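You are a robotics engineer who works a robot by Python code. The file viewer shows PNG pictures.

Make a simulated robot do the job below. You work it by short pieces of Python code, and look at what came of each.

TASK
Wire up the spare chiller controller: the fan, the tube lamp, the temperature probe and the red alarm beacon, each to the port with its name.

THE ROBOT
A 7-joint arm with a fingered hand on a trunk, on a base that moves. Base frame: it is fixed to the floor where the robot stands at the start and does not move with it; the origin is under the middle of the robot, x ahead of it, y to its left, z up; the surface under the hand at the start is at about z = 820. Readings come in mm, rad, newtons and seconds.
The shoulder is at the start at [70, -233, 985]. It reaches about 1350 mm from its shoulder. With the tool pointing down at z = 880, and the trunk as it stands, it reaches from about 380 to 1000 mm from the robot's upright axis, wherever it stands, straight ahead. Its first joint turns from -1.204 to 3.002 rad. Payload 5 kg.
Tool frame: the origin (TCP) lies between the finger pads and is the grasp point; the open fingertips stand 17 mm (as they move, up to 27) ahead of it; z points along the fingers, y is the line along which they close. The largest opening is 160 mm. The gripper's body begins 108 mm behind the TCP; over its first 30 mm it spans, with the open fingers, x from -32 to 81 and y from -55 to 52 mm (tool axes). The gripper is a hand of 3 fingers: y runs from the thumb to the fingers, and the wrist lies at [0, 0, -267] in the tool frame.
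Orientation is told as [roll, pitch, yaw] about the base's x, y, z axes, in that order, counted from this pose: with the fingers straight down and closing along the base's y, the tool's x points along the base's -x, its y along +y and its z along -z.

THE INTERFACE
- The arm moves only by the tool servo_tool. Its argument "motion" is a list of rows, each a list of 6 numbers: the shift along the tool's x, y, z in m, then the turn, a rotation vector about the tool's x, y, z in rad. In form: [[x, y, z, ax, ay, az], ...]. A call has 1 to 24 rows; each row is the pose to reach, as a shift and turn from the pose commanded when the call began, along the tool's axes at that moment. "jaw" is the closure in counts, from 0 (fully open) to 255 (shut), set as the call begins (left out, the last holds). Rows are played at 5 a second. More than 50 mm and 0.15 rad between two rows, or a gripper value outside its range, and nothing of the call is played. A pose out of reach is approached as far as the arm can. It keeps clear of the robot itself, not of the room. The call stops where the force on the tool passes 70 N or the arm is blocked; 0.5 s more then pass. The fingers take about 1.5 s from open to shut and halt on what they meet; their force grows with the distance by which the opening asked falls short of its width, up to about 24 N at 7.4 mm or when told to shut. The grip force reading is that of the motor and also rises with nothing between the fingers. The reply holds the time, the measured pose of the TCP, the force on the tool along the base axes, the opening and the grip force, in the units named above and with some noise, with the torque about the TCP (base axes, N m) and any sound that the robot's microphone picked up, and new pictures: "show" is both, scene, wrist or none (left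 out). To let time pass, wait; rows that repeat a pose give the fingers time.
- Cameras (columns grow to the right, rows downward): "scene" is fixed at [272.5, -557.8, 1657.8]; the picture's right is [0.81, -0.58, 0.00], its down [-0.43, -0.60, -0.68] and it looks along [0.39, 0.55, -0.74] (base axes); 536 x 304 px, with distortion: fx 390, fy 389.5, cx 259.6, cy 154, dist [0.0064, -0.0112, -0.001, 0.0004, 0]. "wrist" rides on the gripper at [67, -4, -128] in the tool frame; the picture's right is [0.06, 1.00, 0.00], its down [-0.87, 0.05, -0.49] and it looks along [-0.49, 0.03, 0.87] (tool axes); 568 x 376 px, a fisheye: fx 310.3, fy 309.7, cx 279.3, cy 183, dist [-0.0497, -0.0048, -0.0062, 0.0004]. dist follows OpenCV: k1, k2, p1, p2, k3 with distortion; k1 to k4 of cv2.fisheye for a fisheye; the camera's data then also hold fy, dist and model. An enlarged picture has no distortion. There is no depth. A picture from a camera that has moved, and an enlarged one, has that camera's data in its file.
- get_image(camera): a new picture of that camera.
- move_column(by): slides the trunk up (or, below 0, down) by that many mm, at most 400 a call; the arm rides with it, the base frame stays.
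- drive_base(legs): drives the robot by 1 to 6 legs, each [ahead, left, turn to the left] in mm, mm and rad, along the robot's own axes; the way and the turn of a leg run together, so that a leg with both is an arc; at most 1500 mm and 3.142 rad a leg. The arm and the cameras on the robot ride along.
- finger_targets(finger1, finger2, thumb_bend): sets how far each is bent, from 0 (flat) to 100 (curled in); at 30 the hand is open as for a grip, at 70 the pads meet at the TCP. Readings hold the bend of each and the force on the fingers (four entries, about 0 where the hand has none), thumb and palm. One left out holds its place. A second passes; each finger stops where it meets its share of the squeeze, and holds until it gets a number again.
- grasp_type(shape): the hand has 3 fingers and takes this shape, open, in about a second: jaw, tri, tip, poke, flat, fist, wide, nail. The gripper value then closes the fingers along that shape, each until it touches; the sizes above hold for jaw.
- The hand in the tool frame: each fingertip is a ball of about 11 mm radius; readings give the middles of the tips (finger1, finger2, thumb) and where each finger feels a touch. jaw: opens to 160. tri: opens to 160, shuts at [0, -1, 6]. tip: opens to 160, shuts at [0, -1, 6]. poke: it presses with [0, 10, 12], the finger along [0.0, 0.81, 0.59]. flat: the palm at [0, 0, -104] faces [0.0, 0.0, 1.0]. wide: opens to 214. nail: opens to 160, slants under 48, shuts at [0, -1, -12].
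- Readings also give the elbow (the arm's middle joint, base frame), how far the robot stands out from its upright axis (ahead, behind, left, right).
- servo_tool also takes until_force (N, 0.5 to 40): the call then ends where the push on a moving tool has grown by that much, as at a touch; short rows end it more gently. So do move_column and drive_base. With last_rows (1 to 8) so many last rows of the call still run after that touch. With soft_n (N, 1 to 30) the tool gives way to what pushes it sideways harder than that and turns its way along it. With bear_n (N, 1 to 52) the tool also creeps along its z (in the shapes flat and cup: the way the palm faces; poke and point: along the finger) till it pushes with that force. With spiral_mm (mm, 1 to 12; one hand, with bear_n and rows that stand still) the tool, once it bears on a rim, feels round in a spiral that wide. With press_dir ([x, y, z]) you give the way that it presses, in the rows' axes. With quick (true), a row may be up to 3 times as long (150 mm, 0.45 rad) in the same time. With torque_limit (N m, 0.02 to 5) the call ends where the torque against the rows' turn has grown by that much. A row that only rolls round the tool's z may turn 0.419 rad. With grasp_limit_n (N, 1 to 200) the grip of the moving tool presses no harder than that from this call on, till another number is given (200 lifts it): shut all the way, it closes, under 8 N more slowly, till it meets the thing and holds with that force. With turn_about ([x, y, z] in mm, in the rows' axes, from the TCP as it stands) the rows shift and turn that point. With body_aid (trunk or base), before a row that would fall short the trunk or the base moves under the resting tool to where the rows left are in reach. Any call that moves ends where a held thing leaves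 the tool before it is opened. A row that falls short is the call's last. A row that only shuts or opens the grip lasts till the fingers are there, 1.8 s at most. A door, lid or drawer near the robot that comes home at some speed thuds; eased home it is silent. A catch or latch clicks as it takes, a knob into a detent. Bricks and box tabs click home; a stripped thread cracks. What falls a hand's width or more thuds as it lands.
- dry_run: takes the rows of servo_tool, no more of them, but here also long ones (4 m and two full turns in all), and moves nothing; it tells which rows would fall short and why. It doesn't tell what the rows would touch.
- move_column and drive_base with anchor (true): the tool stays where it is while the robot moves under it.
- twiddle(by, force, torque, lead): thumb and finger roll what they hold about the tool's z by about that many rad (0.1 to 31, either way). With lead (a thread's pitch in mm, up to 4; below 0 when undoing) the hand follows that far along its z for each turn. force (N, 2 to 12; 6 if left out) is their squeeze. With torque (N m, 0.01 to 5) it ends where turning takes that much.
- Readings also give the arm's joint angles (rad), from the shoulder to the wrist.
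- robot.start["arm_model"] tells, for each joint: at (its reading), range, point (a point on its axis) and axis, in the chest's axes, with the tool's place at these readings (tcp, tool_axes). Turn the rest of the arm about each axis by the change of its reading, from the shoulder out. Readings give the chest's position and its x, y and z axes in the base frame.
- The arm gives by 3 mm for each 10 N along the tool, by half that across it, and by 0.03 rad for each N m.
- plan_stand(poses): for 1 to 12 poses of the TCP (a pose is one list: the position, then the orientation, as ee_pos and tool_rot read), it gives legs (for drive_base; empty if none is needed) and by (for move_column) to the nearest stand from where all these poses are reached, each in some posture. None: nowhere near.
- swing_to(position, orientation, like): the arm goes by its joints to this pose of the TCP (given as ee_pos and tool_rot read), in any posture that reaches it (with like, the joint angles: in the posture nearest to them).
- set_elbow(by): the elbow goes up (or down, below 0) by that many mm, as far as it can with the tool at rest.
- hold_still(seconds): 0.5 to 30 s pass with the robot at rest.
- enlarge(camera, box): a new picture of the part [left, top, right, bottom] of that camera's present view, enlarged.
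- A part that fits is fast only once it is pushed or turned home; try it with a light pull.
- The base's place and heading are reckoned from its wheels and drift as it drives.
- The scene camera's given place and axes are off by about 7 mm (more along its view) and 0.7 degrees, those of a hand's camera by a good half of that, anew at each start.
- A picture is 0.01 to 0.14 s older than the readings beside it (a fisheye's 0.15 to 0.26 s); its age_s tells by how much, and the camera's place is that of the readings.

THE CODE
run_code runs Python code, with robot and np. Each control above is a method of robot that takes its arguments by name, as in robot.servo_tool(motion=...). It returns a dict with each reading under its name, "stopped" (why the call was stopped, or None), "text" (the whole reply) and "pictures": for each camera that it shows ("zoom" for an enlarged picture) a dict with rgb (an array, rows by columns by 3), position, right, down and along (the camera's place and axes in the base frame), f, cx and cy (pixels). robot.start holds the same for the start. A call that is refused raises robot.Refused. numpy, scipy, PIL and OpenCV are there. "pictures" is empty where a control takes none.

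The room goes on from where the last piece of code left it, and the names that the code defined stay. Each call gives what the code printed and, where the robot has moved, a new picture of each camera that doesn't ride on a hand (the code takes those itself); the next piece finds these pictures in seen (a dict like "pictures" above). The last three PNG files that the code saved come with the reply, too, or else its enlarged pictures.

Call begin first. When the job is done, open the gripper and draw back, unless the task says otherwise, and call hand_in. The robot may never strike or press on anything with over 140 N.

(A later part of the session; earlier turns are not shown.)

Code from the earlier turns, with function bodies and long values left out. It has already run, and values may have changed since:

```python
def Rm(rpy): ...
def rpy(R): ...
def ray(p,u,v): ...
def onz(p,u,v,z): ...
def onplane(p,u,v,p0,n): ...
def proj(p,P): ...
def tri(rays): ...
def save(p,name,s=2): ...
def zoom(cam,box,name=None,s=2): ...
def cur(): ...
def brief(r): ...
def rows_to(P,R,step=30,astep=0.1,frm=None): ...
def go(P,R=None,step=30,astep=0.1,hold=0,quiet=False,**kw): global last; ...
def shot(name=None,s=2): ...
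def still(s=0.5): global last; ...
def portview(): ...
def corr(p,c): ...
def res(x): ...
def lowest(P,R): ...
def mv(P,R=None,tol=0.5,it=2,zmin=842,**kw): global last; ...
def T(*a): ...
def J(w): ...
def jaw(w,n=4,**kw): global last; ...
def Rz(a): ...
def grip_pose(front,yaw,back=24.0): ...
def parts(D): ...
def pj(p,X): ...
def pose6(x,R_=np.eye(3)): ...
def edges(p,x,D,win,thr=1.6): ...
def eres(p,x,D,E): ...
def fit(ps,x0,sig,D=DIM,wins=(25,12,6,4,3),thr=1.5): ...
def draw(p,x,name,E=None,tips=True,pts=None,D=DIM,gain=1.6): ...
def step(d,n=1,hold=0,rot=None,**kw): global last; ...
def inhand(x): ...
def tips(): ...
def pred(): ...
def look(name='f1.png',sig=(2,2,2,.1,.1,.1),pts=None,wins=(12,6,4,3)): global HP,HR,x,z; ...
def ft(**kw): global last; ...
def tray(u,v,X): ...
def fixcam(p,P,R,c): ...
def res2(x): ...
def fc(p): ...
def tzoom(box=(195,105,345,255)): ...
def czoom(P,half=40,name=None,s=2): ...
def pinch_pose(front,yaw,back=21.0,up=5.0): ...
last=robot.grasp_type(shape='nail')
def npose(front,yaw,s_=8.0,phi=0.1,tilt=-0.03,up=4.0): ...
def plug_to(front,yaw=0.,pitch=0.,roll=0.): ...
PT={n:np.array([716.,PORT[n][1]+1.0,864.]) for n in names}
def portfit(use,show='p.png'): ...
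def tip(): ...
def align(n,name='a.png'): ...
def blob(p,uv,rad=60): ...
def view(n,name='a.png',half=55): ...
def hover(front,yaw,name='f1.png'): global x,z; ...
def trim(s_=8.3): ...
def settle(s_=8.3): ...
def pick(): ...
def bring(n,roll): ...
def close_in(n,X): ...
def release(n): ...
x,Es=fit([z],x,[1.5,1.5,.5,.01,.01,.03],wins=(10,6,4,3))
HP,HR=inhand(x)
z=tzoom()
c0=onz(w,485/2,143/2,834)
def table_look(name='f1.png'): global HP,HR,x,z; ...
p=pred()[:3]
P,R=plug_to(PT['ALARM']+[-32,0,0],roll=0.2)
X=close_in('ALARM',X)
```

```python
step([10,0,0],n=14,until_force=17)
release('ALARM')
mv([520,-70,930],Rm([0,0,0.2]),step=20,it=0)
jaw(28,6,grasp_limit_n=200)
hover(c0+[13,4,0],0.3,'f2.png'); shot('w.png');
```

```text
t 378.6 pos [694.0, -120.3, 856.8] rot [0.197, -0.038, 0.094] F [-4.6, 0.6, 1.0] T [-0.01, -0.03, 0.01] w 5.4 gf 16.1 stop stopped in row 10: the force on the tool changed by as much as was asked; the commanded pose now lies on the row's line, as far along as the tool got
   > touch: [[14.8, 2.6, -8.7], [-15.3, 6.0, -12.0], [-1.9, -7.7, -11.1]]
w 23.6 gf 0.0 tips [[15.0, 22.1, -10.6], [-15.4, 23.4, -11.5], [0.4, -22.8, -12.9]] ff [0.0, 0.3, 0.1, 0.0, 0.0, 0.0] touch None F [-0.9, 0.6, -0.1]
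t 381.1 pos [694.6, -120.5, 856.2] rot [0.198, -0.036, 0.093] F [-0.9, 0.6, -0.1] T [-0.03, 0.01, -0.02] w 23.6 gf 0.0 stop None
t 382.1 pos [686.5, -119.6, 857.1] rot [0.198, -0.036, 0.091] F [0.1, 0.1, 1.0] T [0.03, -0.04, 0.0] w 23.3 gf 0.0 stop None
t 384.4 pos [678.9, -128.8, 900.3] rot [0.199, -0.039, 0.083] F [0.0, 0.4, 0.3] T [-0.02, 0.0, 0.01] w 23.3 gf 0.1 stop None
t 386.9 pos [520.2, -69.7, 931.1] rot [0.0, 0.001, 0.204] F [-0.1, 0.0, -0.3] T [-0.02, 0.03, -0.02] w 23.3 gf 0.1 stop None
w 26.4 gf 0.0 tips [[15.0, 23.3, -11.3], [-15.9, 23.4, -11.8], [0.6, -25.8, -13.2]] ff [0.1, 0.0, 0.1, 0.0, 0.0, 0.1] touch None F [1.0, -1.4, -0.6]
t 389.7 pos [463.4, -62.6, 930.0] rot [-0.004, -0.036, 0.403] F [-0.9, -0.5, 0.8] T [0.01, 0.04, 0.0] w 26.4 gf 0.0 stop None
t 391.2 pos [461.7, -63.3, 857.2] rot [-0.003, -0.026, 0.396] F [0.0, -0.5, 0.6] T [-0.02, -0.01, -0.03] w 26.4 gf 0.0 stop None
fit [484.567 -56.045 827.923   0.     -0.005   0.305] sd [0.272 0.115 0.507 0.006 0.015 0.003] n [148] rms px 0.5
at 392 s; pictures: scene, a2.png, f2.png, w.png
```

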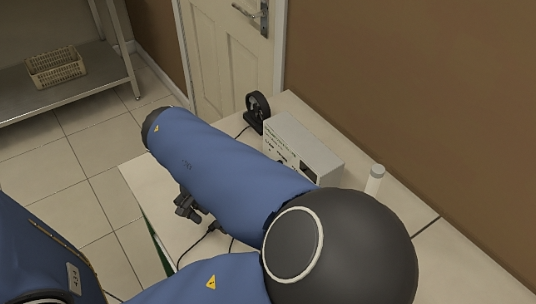

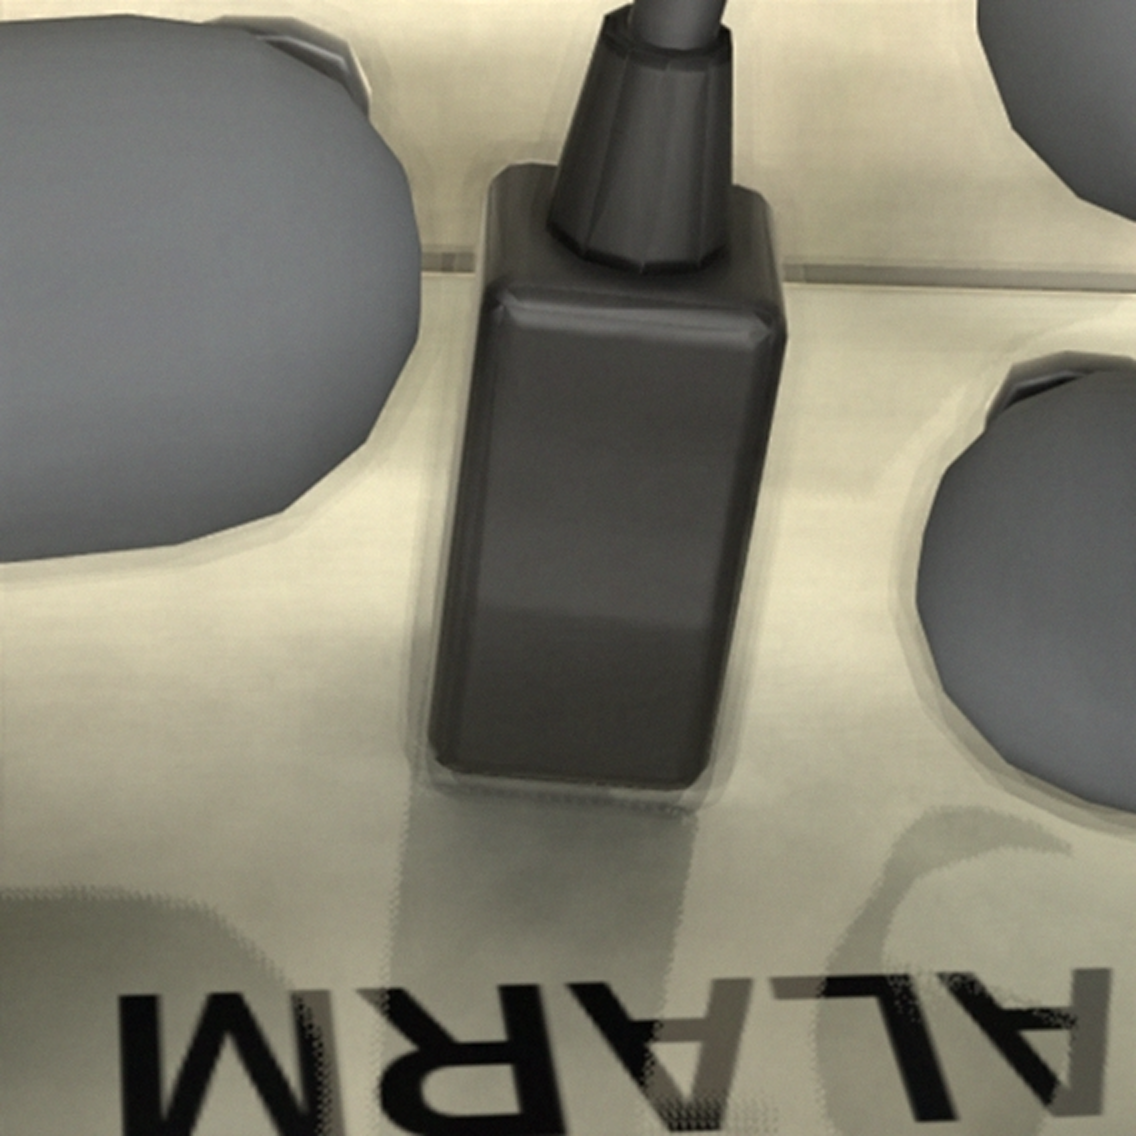

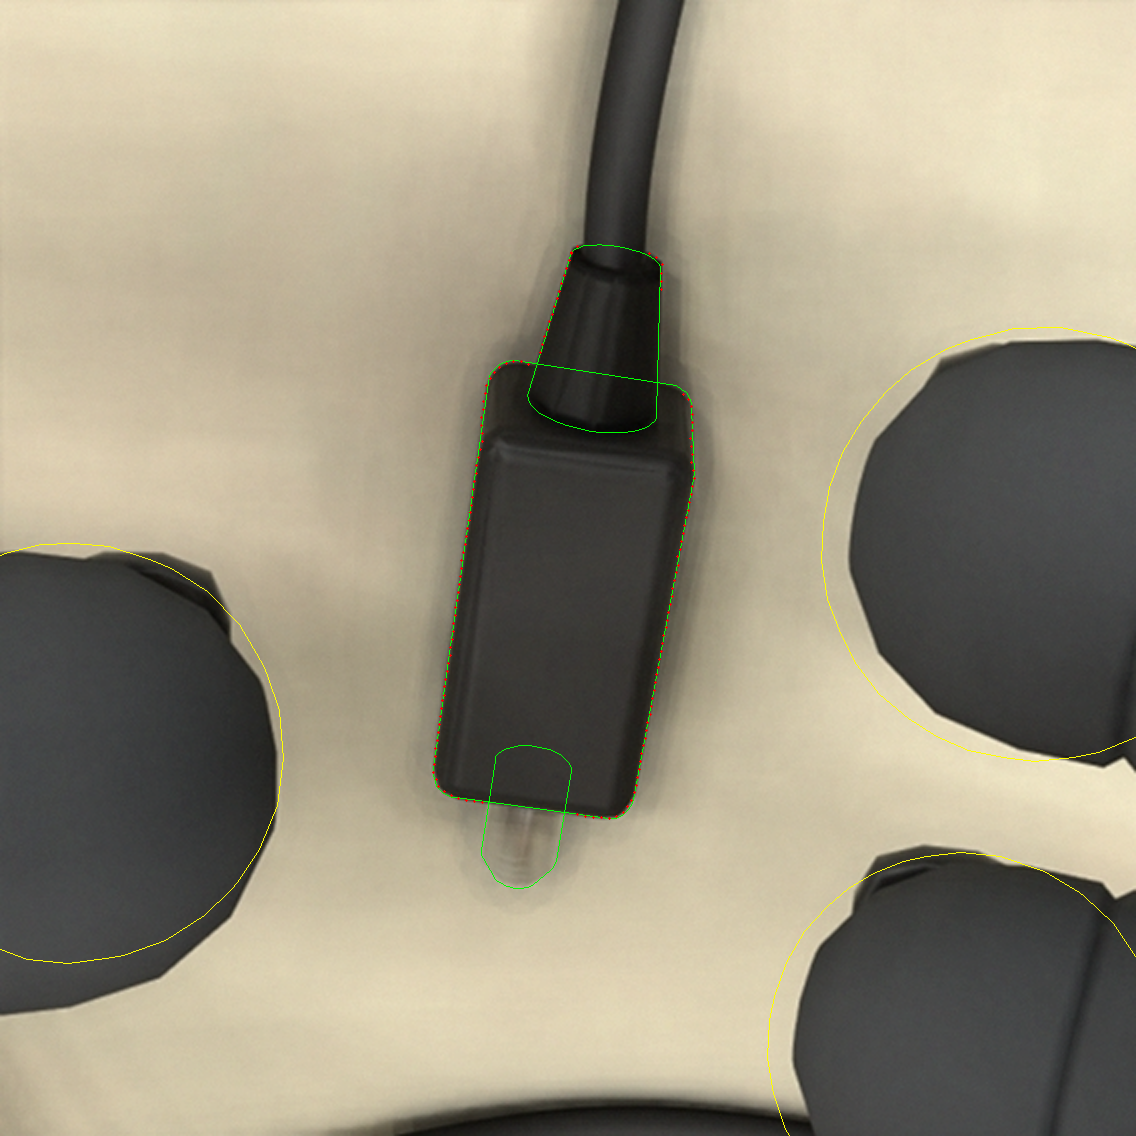

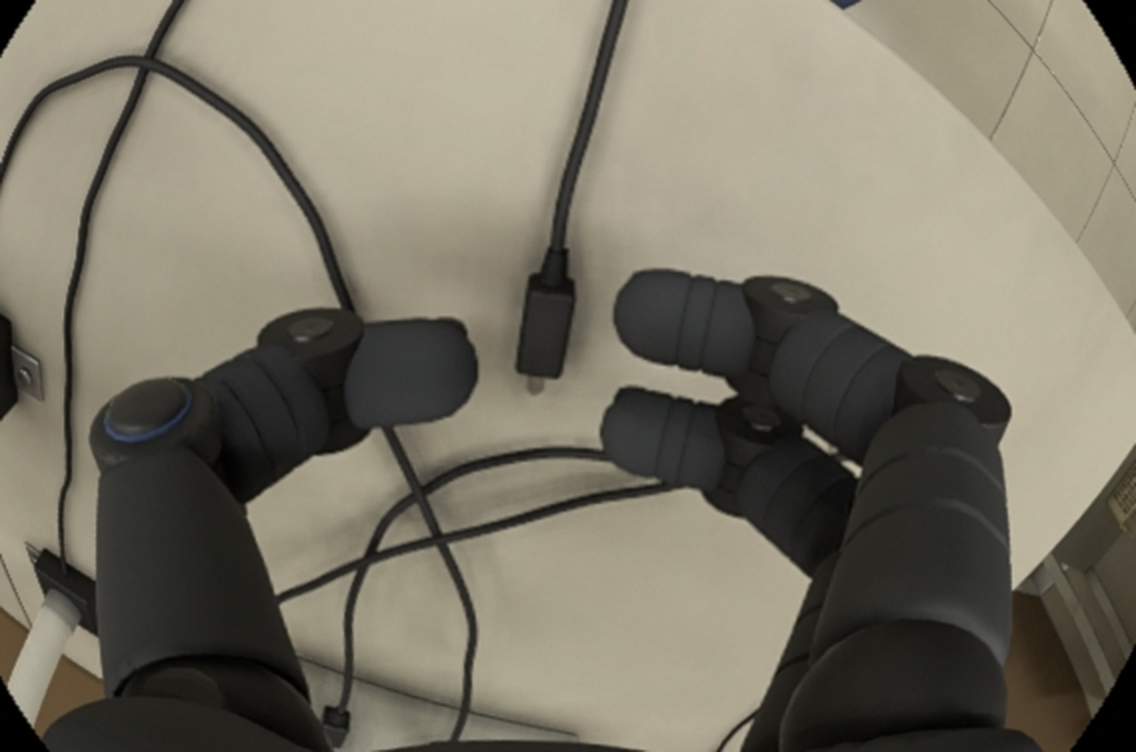

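```python
d=settle(9.5)
if abs(d[0])>1.2: step(d*0.8,hold=1); table_look(); d=trim(9.5)
draw(z,x,'f2.png')
if abs(d[0])<2 and abs(d[1])<2.5: pick()
```

```text
t 394.1 pos [464.4, -62.5, 823.1] rot [-0.003, -0.037, 0.405] F [0.1, -0.4, -0.8] T [-0.01, -0.01, -0.01] w 26.4 gf 0.0 stop None
fit [484.96  -54.625 827.836   0.006  -0.      0.302] sd [0.496 0.207 0.672 0.012 0.01  0.006] n [68] rms px 0.77
front in tool [-22.156  -0.874  -3.816] axis in tool [-0.994 -0.102  0.037] up [-0.036 -0.009 -0.999]
tips in plug frame [[-39.7, 20.3, 5.9], [-9.0, 23.5, 7.5], [-20.4, -27.1, 8.8]]
shut finger at [-8.937 14.101  7.792] trim [-1.01   1.35   0.009]
t 395.6 pos [461.9, -59.7, 825.3] rot [-0.003, -0.037, 0.405] F [0.1, 0.6, 0.2] T [-0.03, 0.03, -0.02] w 26.4 gf 0.0 stop None
fit [484.481 -53.421 828.768  -0.002   0.      0.303] sd [0.429 0.171 0.549 0.008 0.01  0.006] n [57] rms px 0.37
front in tool [-23.341  -3.134  -2.597] axis in tool [-0.994 -0.101  0.037] up [-0.038 -0.001 -0.999]
tips in plug frame [[-41.1, 22.4, 7.2], [-10.4, 25.6, 8.9], [-21.9, -25.0, 9.7]]
shut finger at [-10.38   16.173   9.07 ] trim [ 0.986 -0.206  0.001]
t 396.6 pos [461.9, -59.7, 825.3] rot [-0.003, -0.037, 0.405] F [-0.4, 0.1, 0.3] T [-0.02, -0.03, 0.0] w 26.4 gf 0.1 stop None
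fit [484.477 -53.438 828.777  -0.002   0.      0.304] sd [0.429 0.172 0.55  0.009 0.01  0.006] n [55] rms px 0.37
front in tool [-23.331  -3.148  -2.606] axis in tool [-0.994 -0.101  0.037] up [-0.038 -0.001 -0.999]
tips in plug frame [[-41.1, 22.4, 7.2], [-10.4, 25.6, 8.9], [-21.9, -25.0, 9.7]]
t 399.9 pos [463.7, -62.0, 819.7] rot [-0.003, -0.036, 0.405] F [0.3, -0.3, 1.6] T [0.01, 0.05, 0.0] w 28.2 gf 0.3 stop stopped in row 11: the force on the tool changed by as much as was asked; the commanded pose now lies on the row's line, as far along as the tool got
   > touch: [[20.5, 18.1, -1.5], -, -]
fit [484.788 -54.124 829.152   0.001  -0.003   0.305] sd [0.338 0.136 0.437 0.007 0.012 0.003] n [116] rms px 0.6
front in tool [-22.637  -2.763  -8.535] axis in tool [-0.994 -0.1    0.033] up [-0.032 -0.004 -0.999]
tips in plug frame [[-41.0, 23.5, 2.4], [-9.4, 25.4, 2.9], [-21.0, -25.2, 4.0]]
shut finger at [-9.381 15.919  3.148] trim [-0.04  -0.27  -0.001]
w 7.2 gf 5.5 tips [[15.2, 13.8, -12.7], [-14.9, 12.8, -11.2], [0.4, -16.7, -12.6]] ff [2.3, 3.3, 0.0, 0.1, 5.1, 0.1] touch [[14.8, 6.1, -8.2], [-13.7, 5.8, -11.6], [-1.5, -7.9, -12.9]] F [-0.2, 0.1, 0.6]
t 403.1 pos [463.3, -60.7, 819.7] rot [-0.003, -0.037, 0.406] F [-0.2, 0.1, 0.6] T [0.0, -0.03, 0.0] w 7.2 gf 5.5 stop None
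t 404.3 pos [462.8, -61.3, 829.8] rot [-0.003, -0.037, 0.406] F [-0.3, 0.0, 0.8] T [-0.04, 0.01, -0.03] w 7.1 gf 4.8 stop None
   > touch: [[15.1, 5.2, -9.1], [-13.8, 4.9, -12.1], [-1.0, -7.6, -12.4]]
w 5.6 gf 16.2 tips [[15.2, 12.3, -11.9], [-14.9, 12.8, -11.2], [0.4, -16.7, -12.6]] ff [5.0, 7.7, 0.0, 0.0, 13.6, 0.0] touch [[15.8, 4.1, -9.3], [-13.6, 4.2, -11.9], [-2.2, -7.1, -11.4]] F [0.0, 0.4, 0.3]
t 407.3 pos [465.2, -60.5, 875.0] rot [-0.003, -0.037, 0.406] F [-0.9, 0.5, 0.0] T [-0.02, -0.01, 0.0] w 5.6 gf 16.4 stop None
   > touch: [[15.4, 4.2, -8.6], [-14.0, 5.2, -12.7], [-1.6, -8.0, -11.4]]
fit [486.302 -55.044 884.625  -0.026  -0.006   0.3  ] sd [0.517 0.189 0.493 0.019 0.036 0.006] n [71] rms px 0.98
front in tool [-21.933  -3.257  -9.11 ] axis in tool [-0.994 -0.105  0.031] up [-0.033  0.023 -0.999]
tips in plug frame [[-38.6, 11.5, 1.9], [-8.7, 15.2, 2.2], [-20.9, -15.8, 2.4]]
w 5.5 gf 16.2 ff [5.0, 7.8, 0.0, 0.0, 13.6, 0.0] tips [[15.2, 12.3, -11.9], [-14.9, 12.8, -11.2], [0.4, -16.7, -12.6]]
at 409 s; pictures: scene, f2.png, f1.png
```

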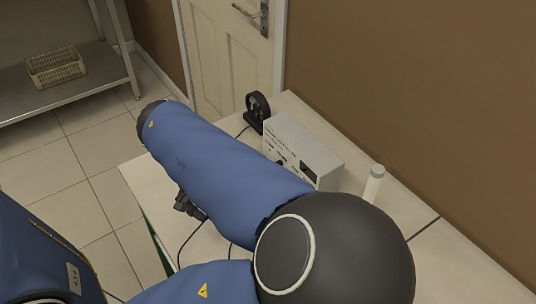

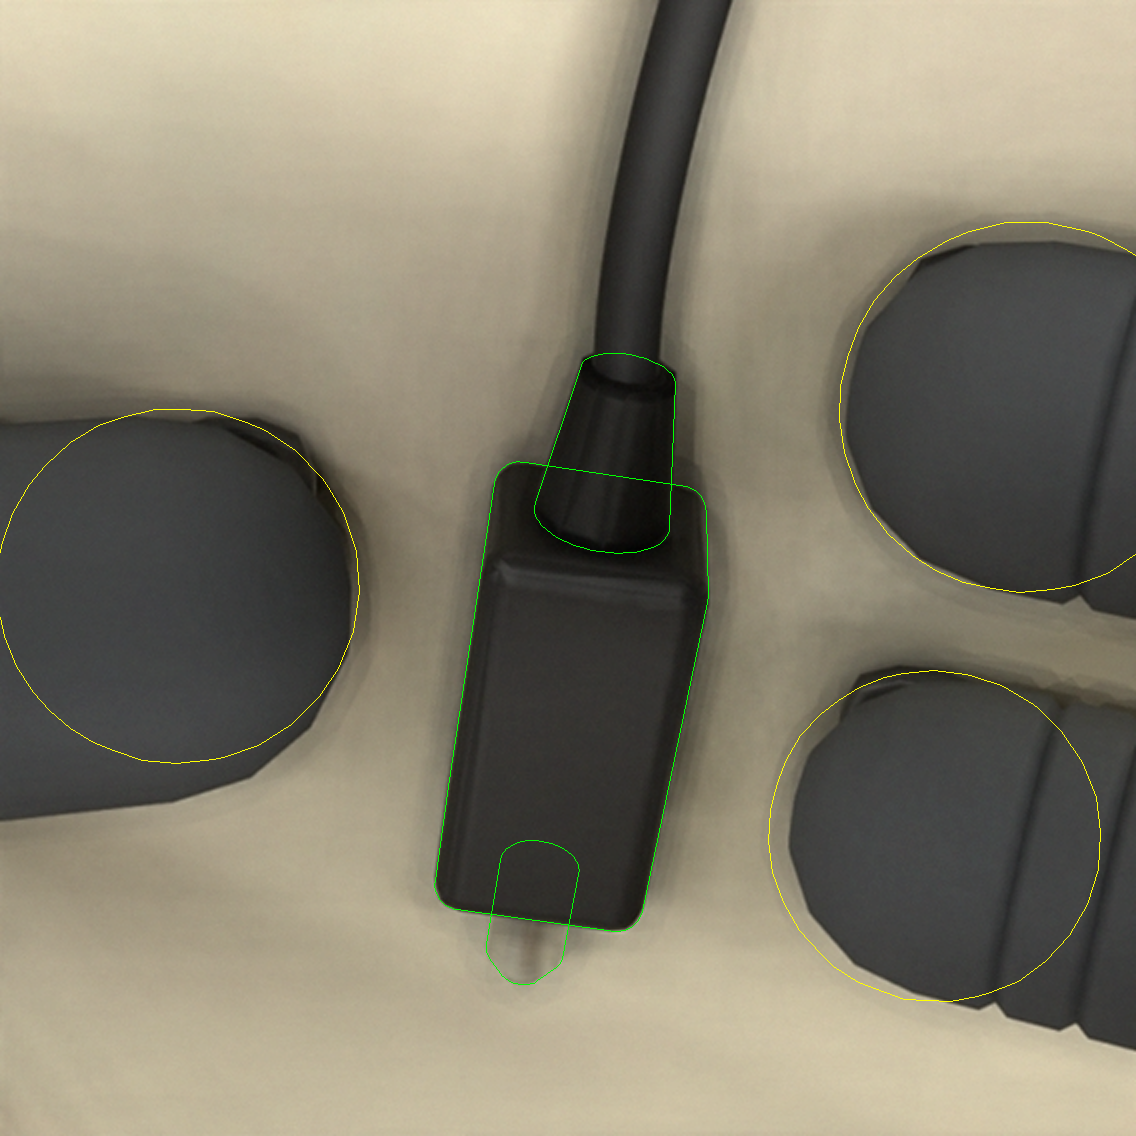

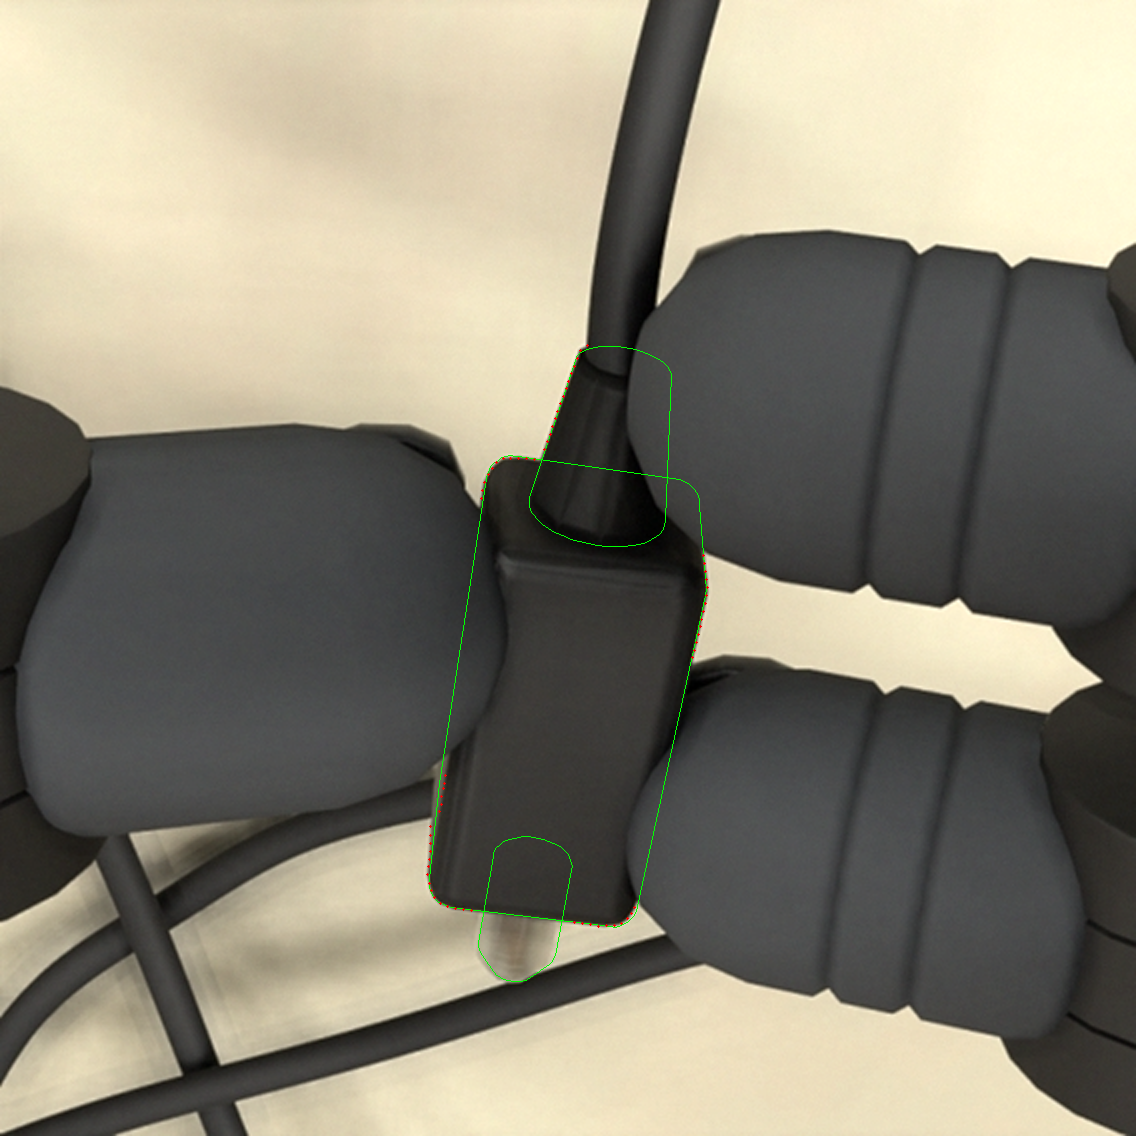

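```python
p=pred()[:3]
P,R=plug_to([p[0]+20,p[1]+10,915],yaw=0.3); mv(P,R,step=12,zmin=860,it=0)
P,R=plug_to([600,15,915],yaw=0.2); mv(P,R,step=10,zmin=860,it=0,until_force=4)
if not last['stopped']:
    P,R=plug_to(PT['LAMP']+[-55,0,46],roll=-0.25); mv(P,R,step=8,astep=0.05,zmin=860,it=0,until_force=4)
still(); print(last['mean force']); tips(); shot('w.png'); zoom('scene',[150,130,400,304],'z1.png');
```

```text
t 413.1 pos [483.7, -51.3, 905.8] rot [-0.003, -0.034, 0.404] F [0.3, 0.1, 0.1] T [-0.01, -0.01, -0.01] w 5.7 gf 16.6 stop None
t 418.6 pos [578.0, 11.1, 905.6] rot [-0.012, -0.033, 0.308] F [-0.1, -0.2, -0.2] T [-0.04, -0.02, 0.0] w 5.2 gf 15.9 stop None
t 422.3 pos [637.8, 44.5, 903.9] rot [-0.248, -0.003, 0.107] F [0.1, -0.9, 0.4] T [-0.02, -0.01, -0.01] w 5.3 gf 15.5 stop None
[-0.53, 0.33, 0.17]
w 5.3 gf 16.0 ff [4.8, 8.0, 0.0, 0.0, 13.2, 0.0] tips [[14.5, 10.8, -11.6], [-14.9, 12.8, -11.2], [0.4, -16.7, -12.6]]
at 425 s; pictures: scene, w.png, z1.png
```

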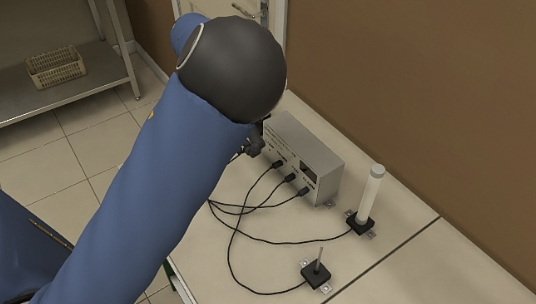

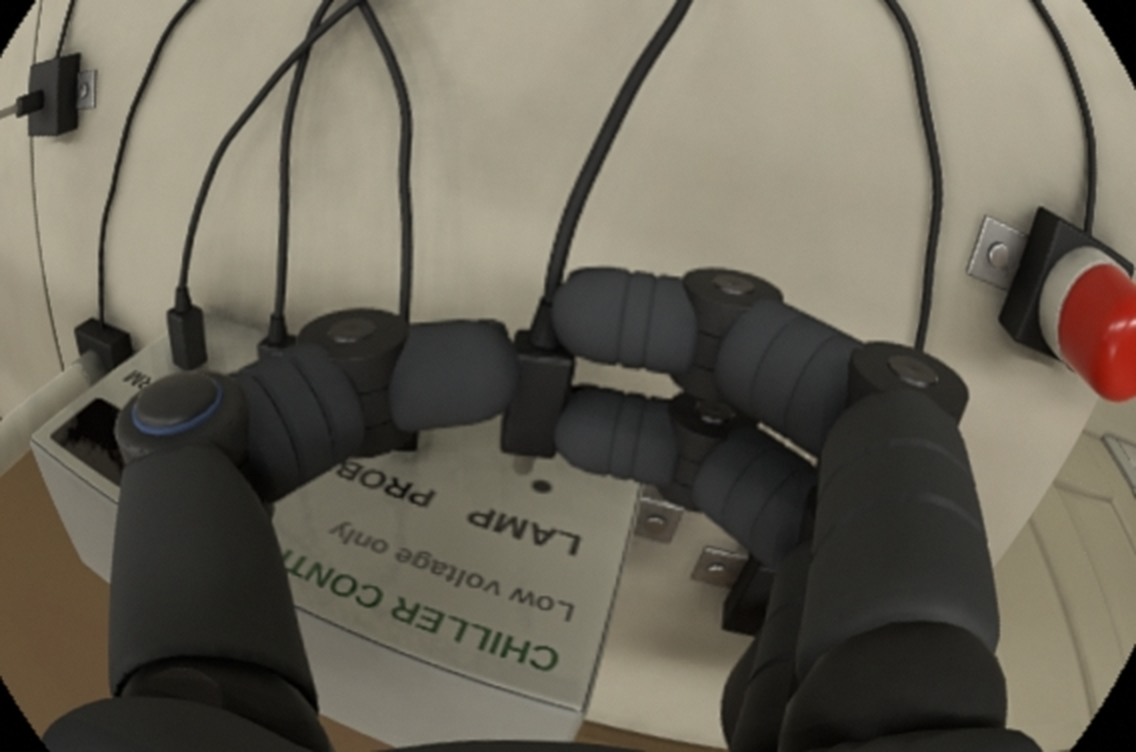

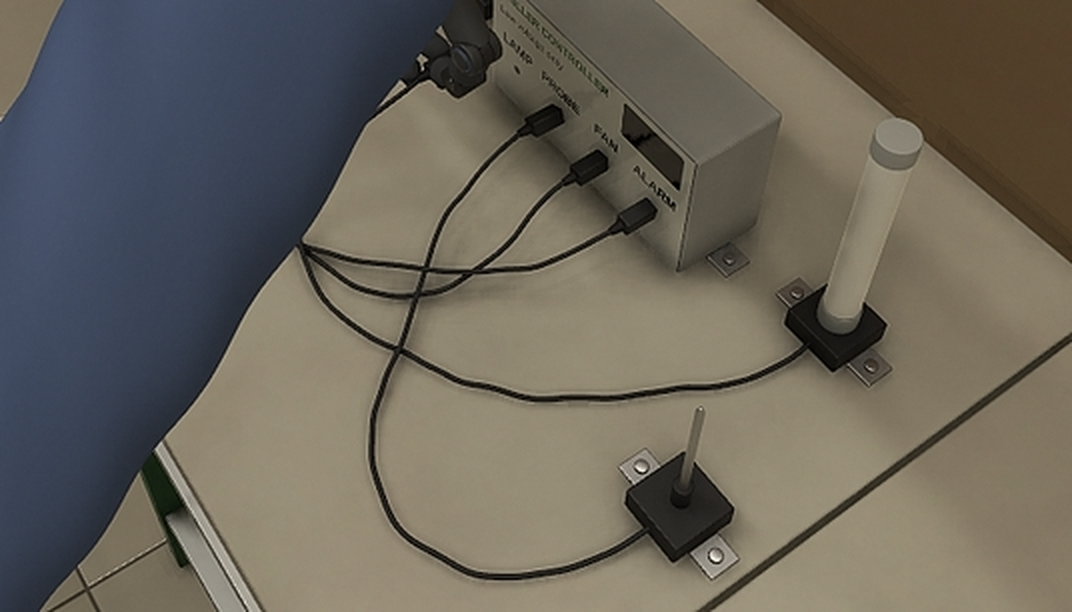

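```python
P,R=plug_to(PT['LAMP']+[-32,0,0],roll=-0.25); mv(P,R,step=8,zmin=840,it=1)
X=align('LAMP','a2.png'); X=close_in('LAMP',X)
```

```text
t 430.6 pos [662.7, 44.6, 857.4] rot [-0.249, -0.005, 0.108] F [0.0, -0.4, -0.8] T [-0.01, 0.02, -0.03] w 5.3 gf 16.1 stop None
port [715.6    44.772 867.642] tip [693.855  46.036 867.053] diff [21.745 -1.264  0.589] F [-0.34, 0.36, -0.57]
t 435.6 pos [678.9, 44.0, 857.9] rot [-0.249, -0.005, 0.108] F [-0.2, 0.7, -0.7] T [-0.02, -0.01, 0.01] w 5.2 gf 15.9 stop None
   > touch: [[14.1, 4.3, -8.6], [-14.2, 5.0, -11.5], [-2.4, -8.4, -9.6]]
port [715.6    44.626 866.823] tip [710.155  45.036 867.453] diff [ 5.445 -0.41  -0.63 ] F [-0.41, 0.15, -0.21]
t 439.0 pos [679.3, 42.6, 858.3] rot [-0.249, -0.005, 0.108] F [-0.5, -0.3, 0.5] T [0.0, 0.02, -0.01] w 5.2 gf 16.0 stop None
   > touch: [[13.4, 3.5, -6.5], [-13.7, 4.4, -11.8], [-2.3, -8.0, -10.4]]
port [715.6    43.917 867.857] tip [710.455  44.036 868.153] diff [ 5.145 -0.119 -0.296] F [-0.22, 0.4, -0.43]
at 441 s; pictures: scene, a2.png, a.png
```

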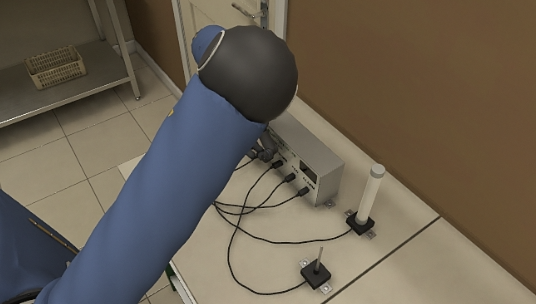

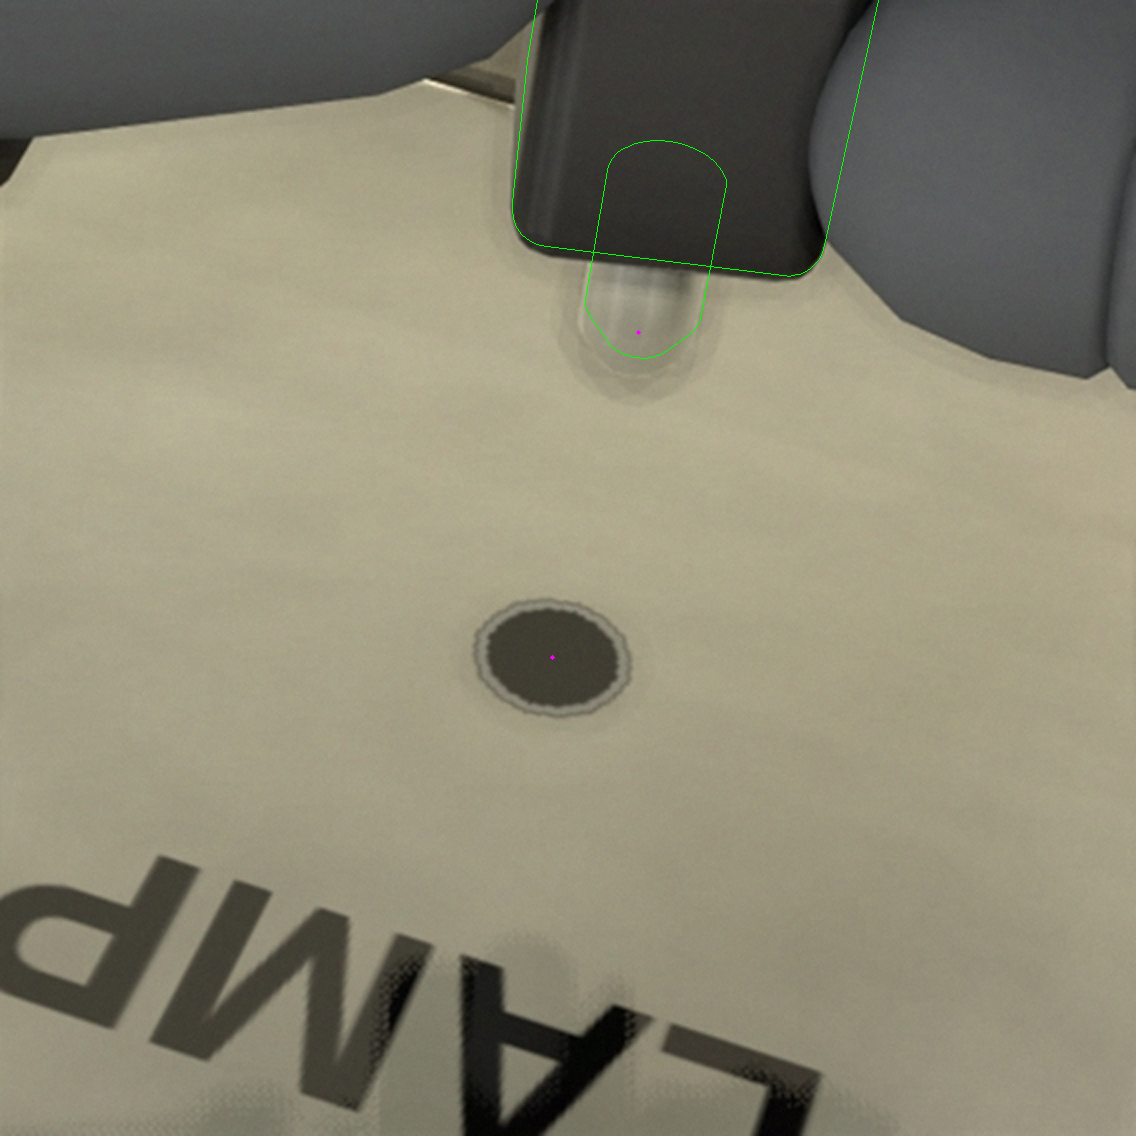

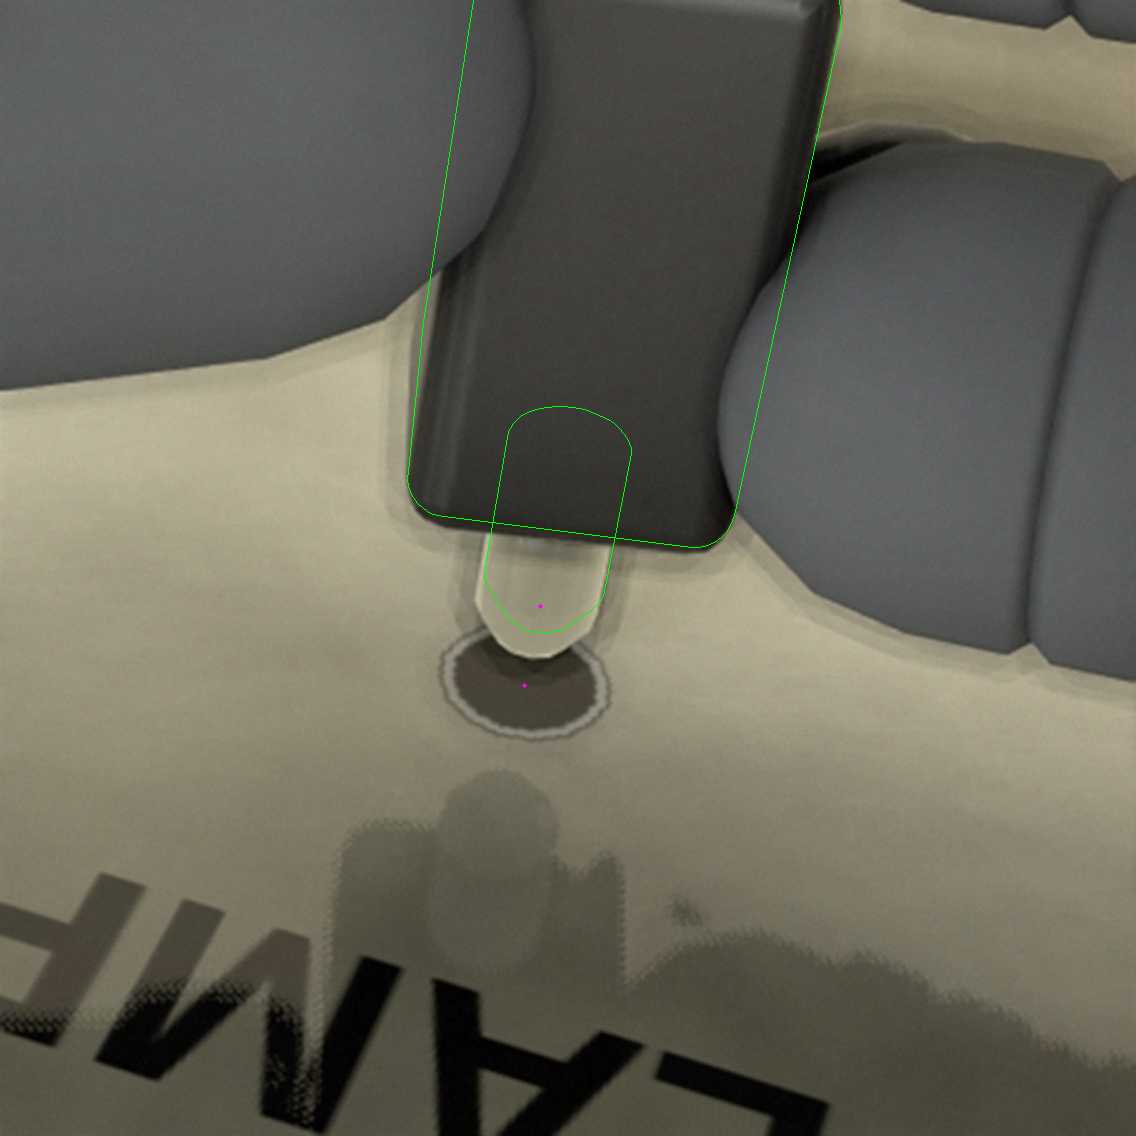

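```python
step([-6,0,0],n=2,hold=1)
look('f1.png',sig=(1.5,1.5,1.5,.1,.1,.05),wins=(12,6,4,3)); print(last['touch'],last['tool_rot'])
```

```text
t 442.3 pos [672.5, 43.4, 858.0] rot [-0.249, -0.006, 0.108] F [0.7, 0.4, -1.1] T [0.0, -0.01, 0.01] w 4.9 gf 16.1 stop None
   > touch: [[13.8, 3.2, -7.6], [-13.6, 4.7, -12.1], [-2.1, -8.3, -9.8]]
fit [694.188  45.335 868.47   -0.264  -0.04    0.023] sd [0.606 0.177 0.539 0.018 0.054 0.011] n [69] rms px 1.03
front in tool [-22.011  -3.121 -10.103] axis in tool [-0.996 -0.091 -0.013] up [ 0.012  0.017 -1.   ]
tips in plug frame [[-37.9, 10.2, 3.3], [-8.5, 15.2, 1.5], [-21.1, -15.6, 2.5]]
w 4.9 gf 15.6 ff [6.1, 8.6, 0.1, 0.0, 14.8, 0.1] tips [[14.8, 10.5, -12.7], [-14.9, 12.8, -11.2], [0.4, -16.7, -12.6]]
[[14.1, 2.5, -7.2], [-14.1, 4.7, -12.2], [-3.2, -8.1, -10.2]] [-0.249, -0.005, 0.108]
at 443 s; pictures: scene, f1.png
```

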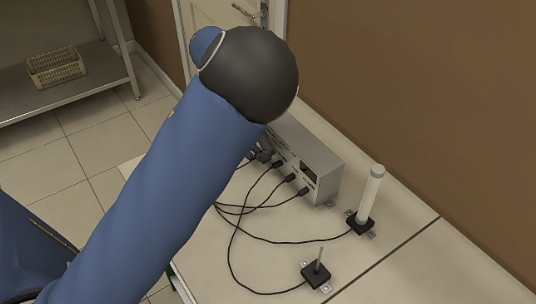

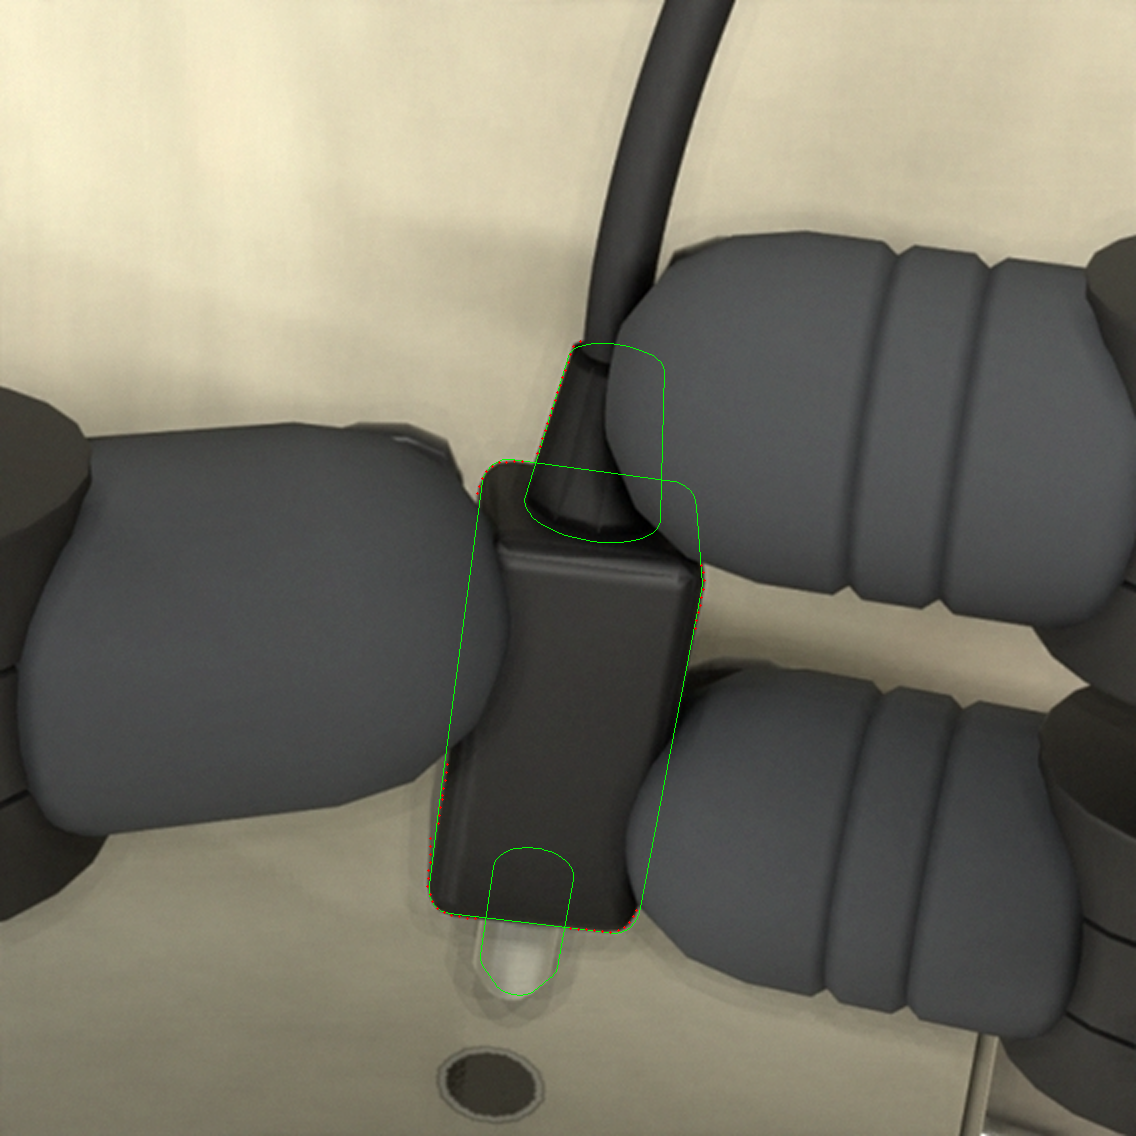

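```python
a=np.array([-0.995,-0.097,-0.042]); a/=np.linalg.norm(a); u=HR[:,2]-a*(a@HR[:,2]); u/=np.linalg.norm(u)
HR=np.stack([a,np.cross(u,a),u],1); HP=np.array([-22.0,-3.15,-10.2])
P,R=plug_to([697,44.3,866.5],roll=-0.25); mv(P,R,step=4,astep=0.03,zmin=840,it=1)
PT['LAMP']=np.array([716,44.5,867.])
X=align('LAMP','a2.png')
d=X-tip(); step([d[0]-7.5,d[1],d[2]],n=2,hold=2); X=align('LAMP')
```

```text
t 444.6 pos [674.5, 42.6, 857.6] rot [-0.248, 0.069, 0.081] F [-1.0, 0.8, -0.5] T [0.02, -0.02, 0.0] w 4.9 gf 15.9 stop None
port [715.6    44.373 867.648] tip [706.453  43.761 866.58 ] diff [9.147 0.611 1.068] F [0.35, -0.13, -0.26]
t 446.0 pos [675.3, 44.5, 858.3] rot [-0.248, 0.069, 0.081] F [0.7, -0.1, 0.0] T [-0.01, 0.02, -0.01] w 4.9 gf 15.8 stop None
   > touch: [[13.5, 3.9, -7.4], [-14.1, 5.2, -11.3], [-3.6, -7.6, -10.5]]
port [715.6    45.032 866.734] tip [707.153  45.761 867.38 ] diff [ 8.447 -0.729 -0.646] F [-0.03, 0.08, 0.59]
at 447 s; pictures: scene, a2.png, a.png
```

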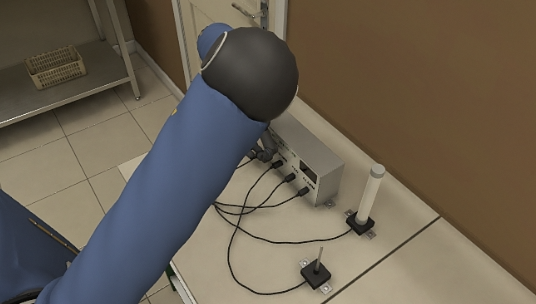

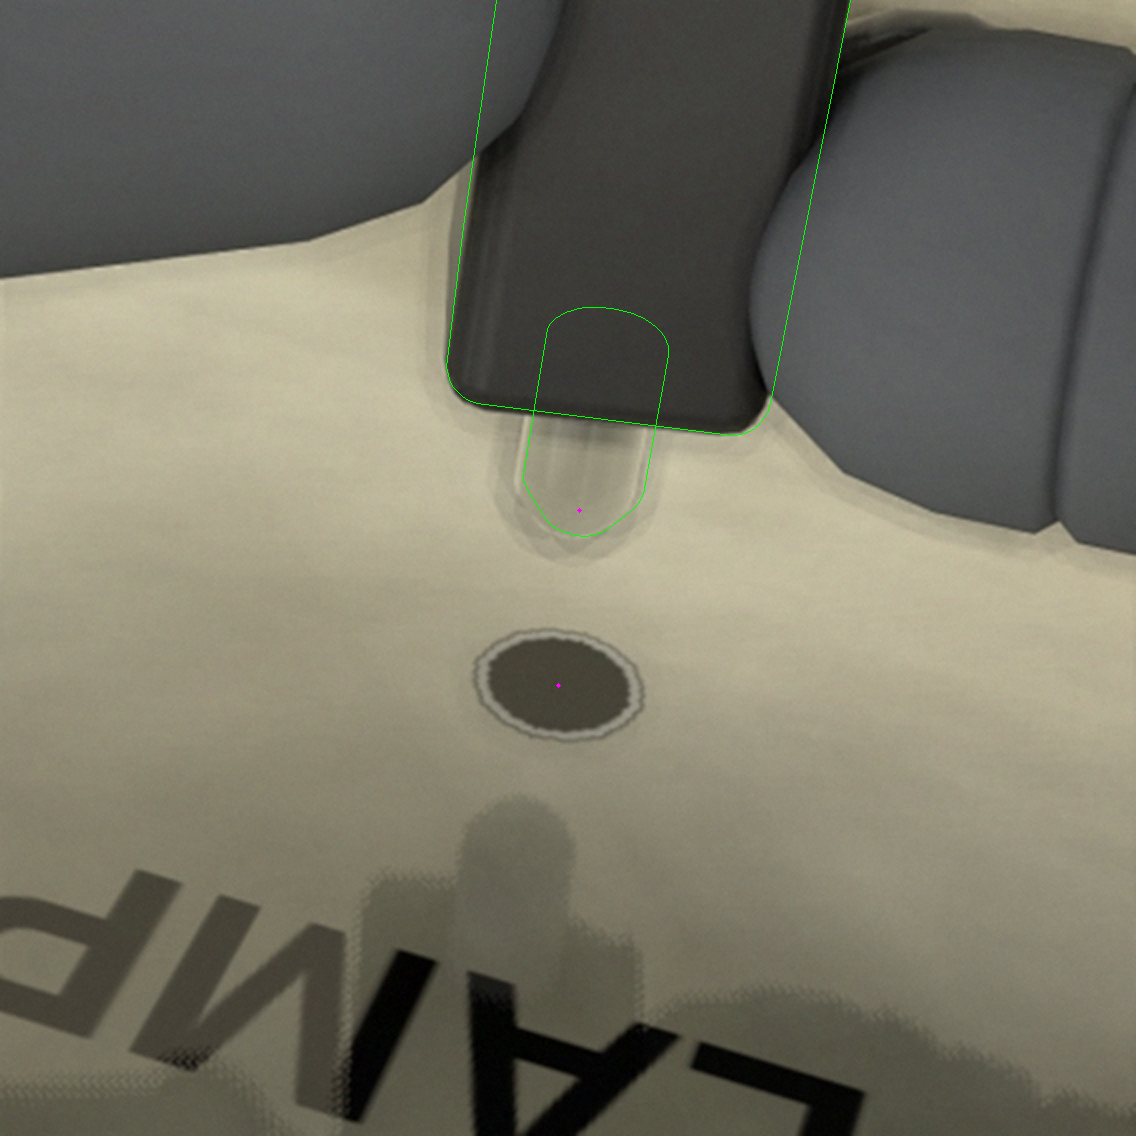

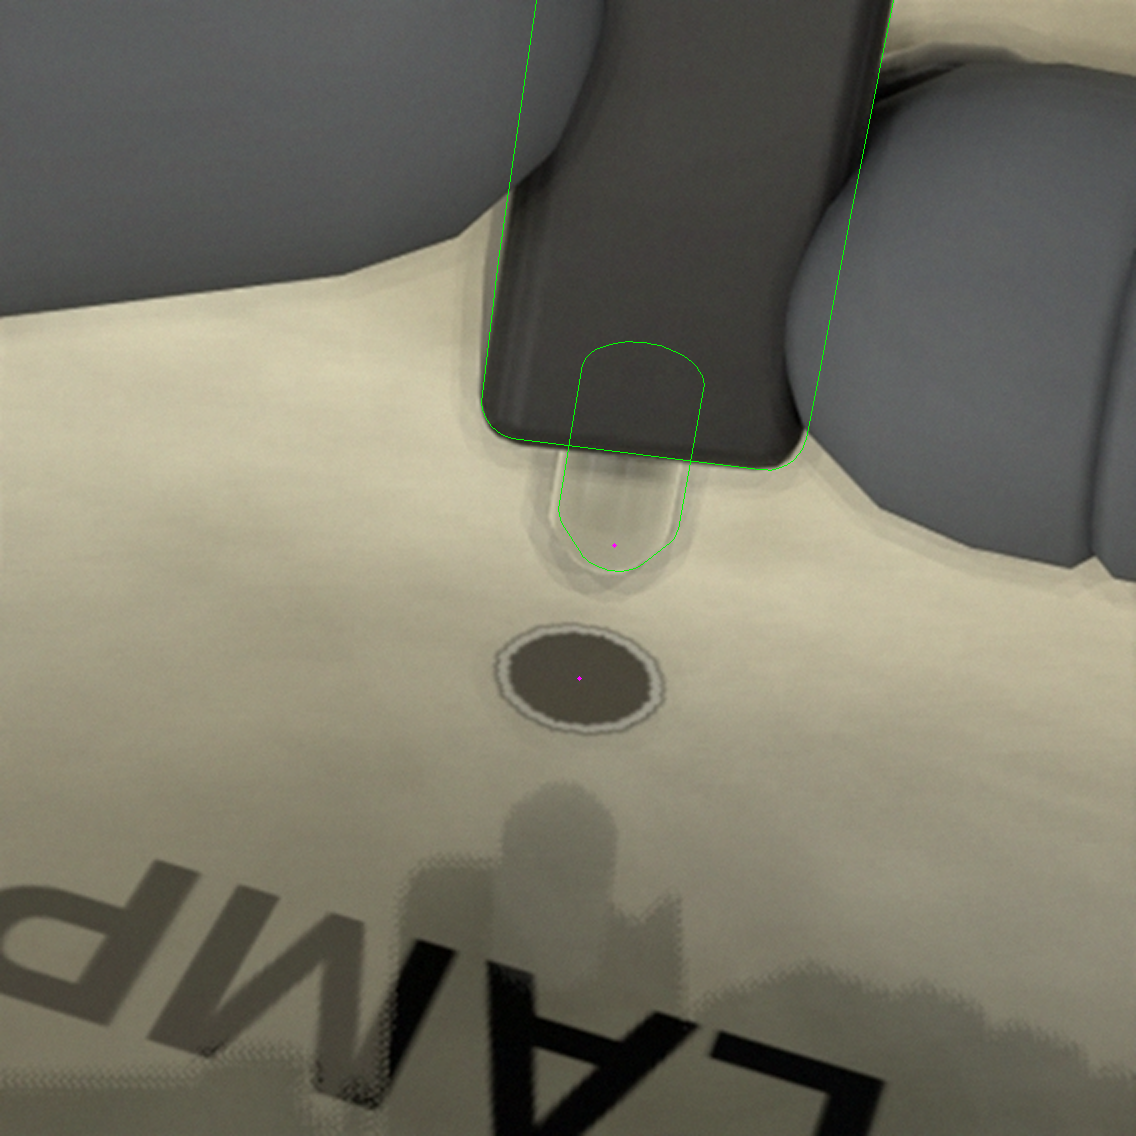

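```python
step([18,-0.2,0],n=18,until_force=6)
view('LAMP','a2.png');
if tip()[0]>718:
    step([13,0,0],n=17,until_force=16); view('LAMP')
```

```text
t 449.8 pos [686.0, 43.8, 859.4] rot [-0.248, 0.067, 0.081] F [-1.6, -0.4, -0.2] T [0.0, -0.02, 0.01] w 4.7 gf 15.4 stop stopped in row 14: the force on the tool changed by as much as was asked; the commanded pose now lies on the row's line, as far along as the tool got
   > touch: [[13.1, 1.9, -6.6], [-14.4, 5.3, -11.9], [-2.7, -7.9, -9.8]]
front [708.653  45.087 868.519] F [-1.85, 0.05, -0.96] T [-0.04, 0.01, -0.01]
w 4.7 gf 16.2 ff [7.2, 8.8, 0.0, 0.1, 14.8, 0.0] tips [[14.8, 10.5, -12.7], [-14.9, 12.8, -11.2], [0.4, -16.7, -12.6]]
touch [[12.7, 2.8, -5.9], [-13.2, 5.6, -12.5], [-2.7, -7.4, -9.5]]
at 450 s; pictures: scene, a2.png
```

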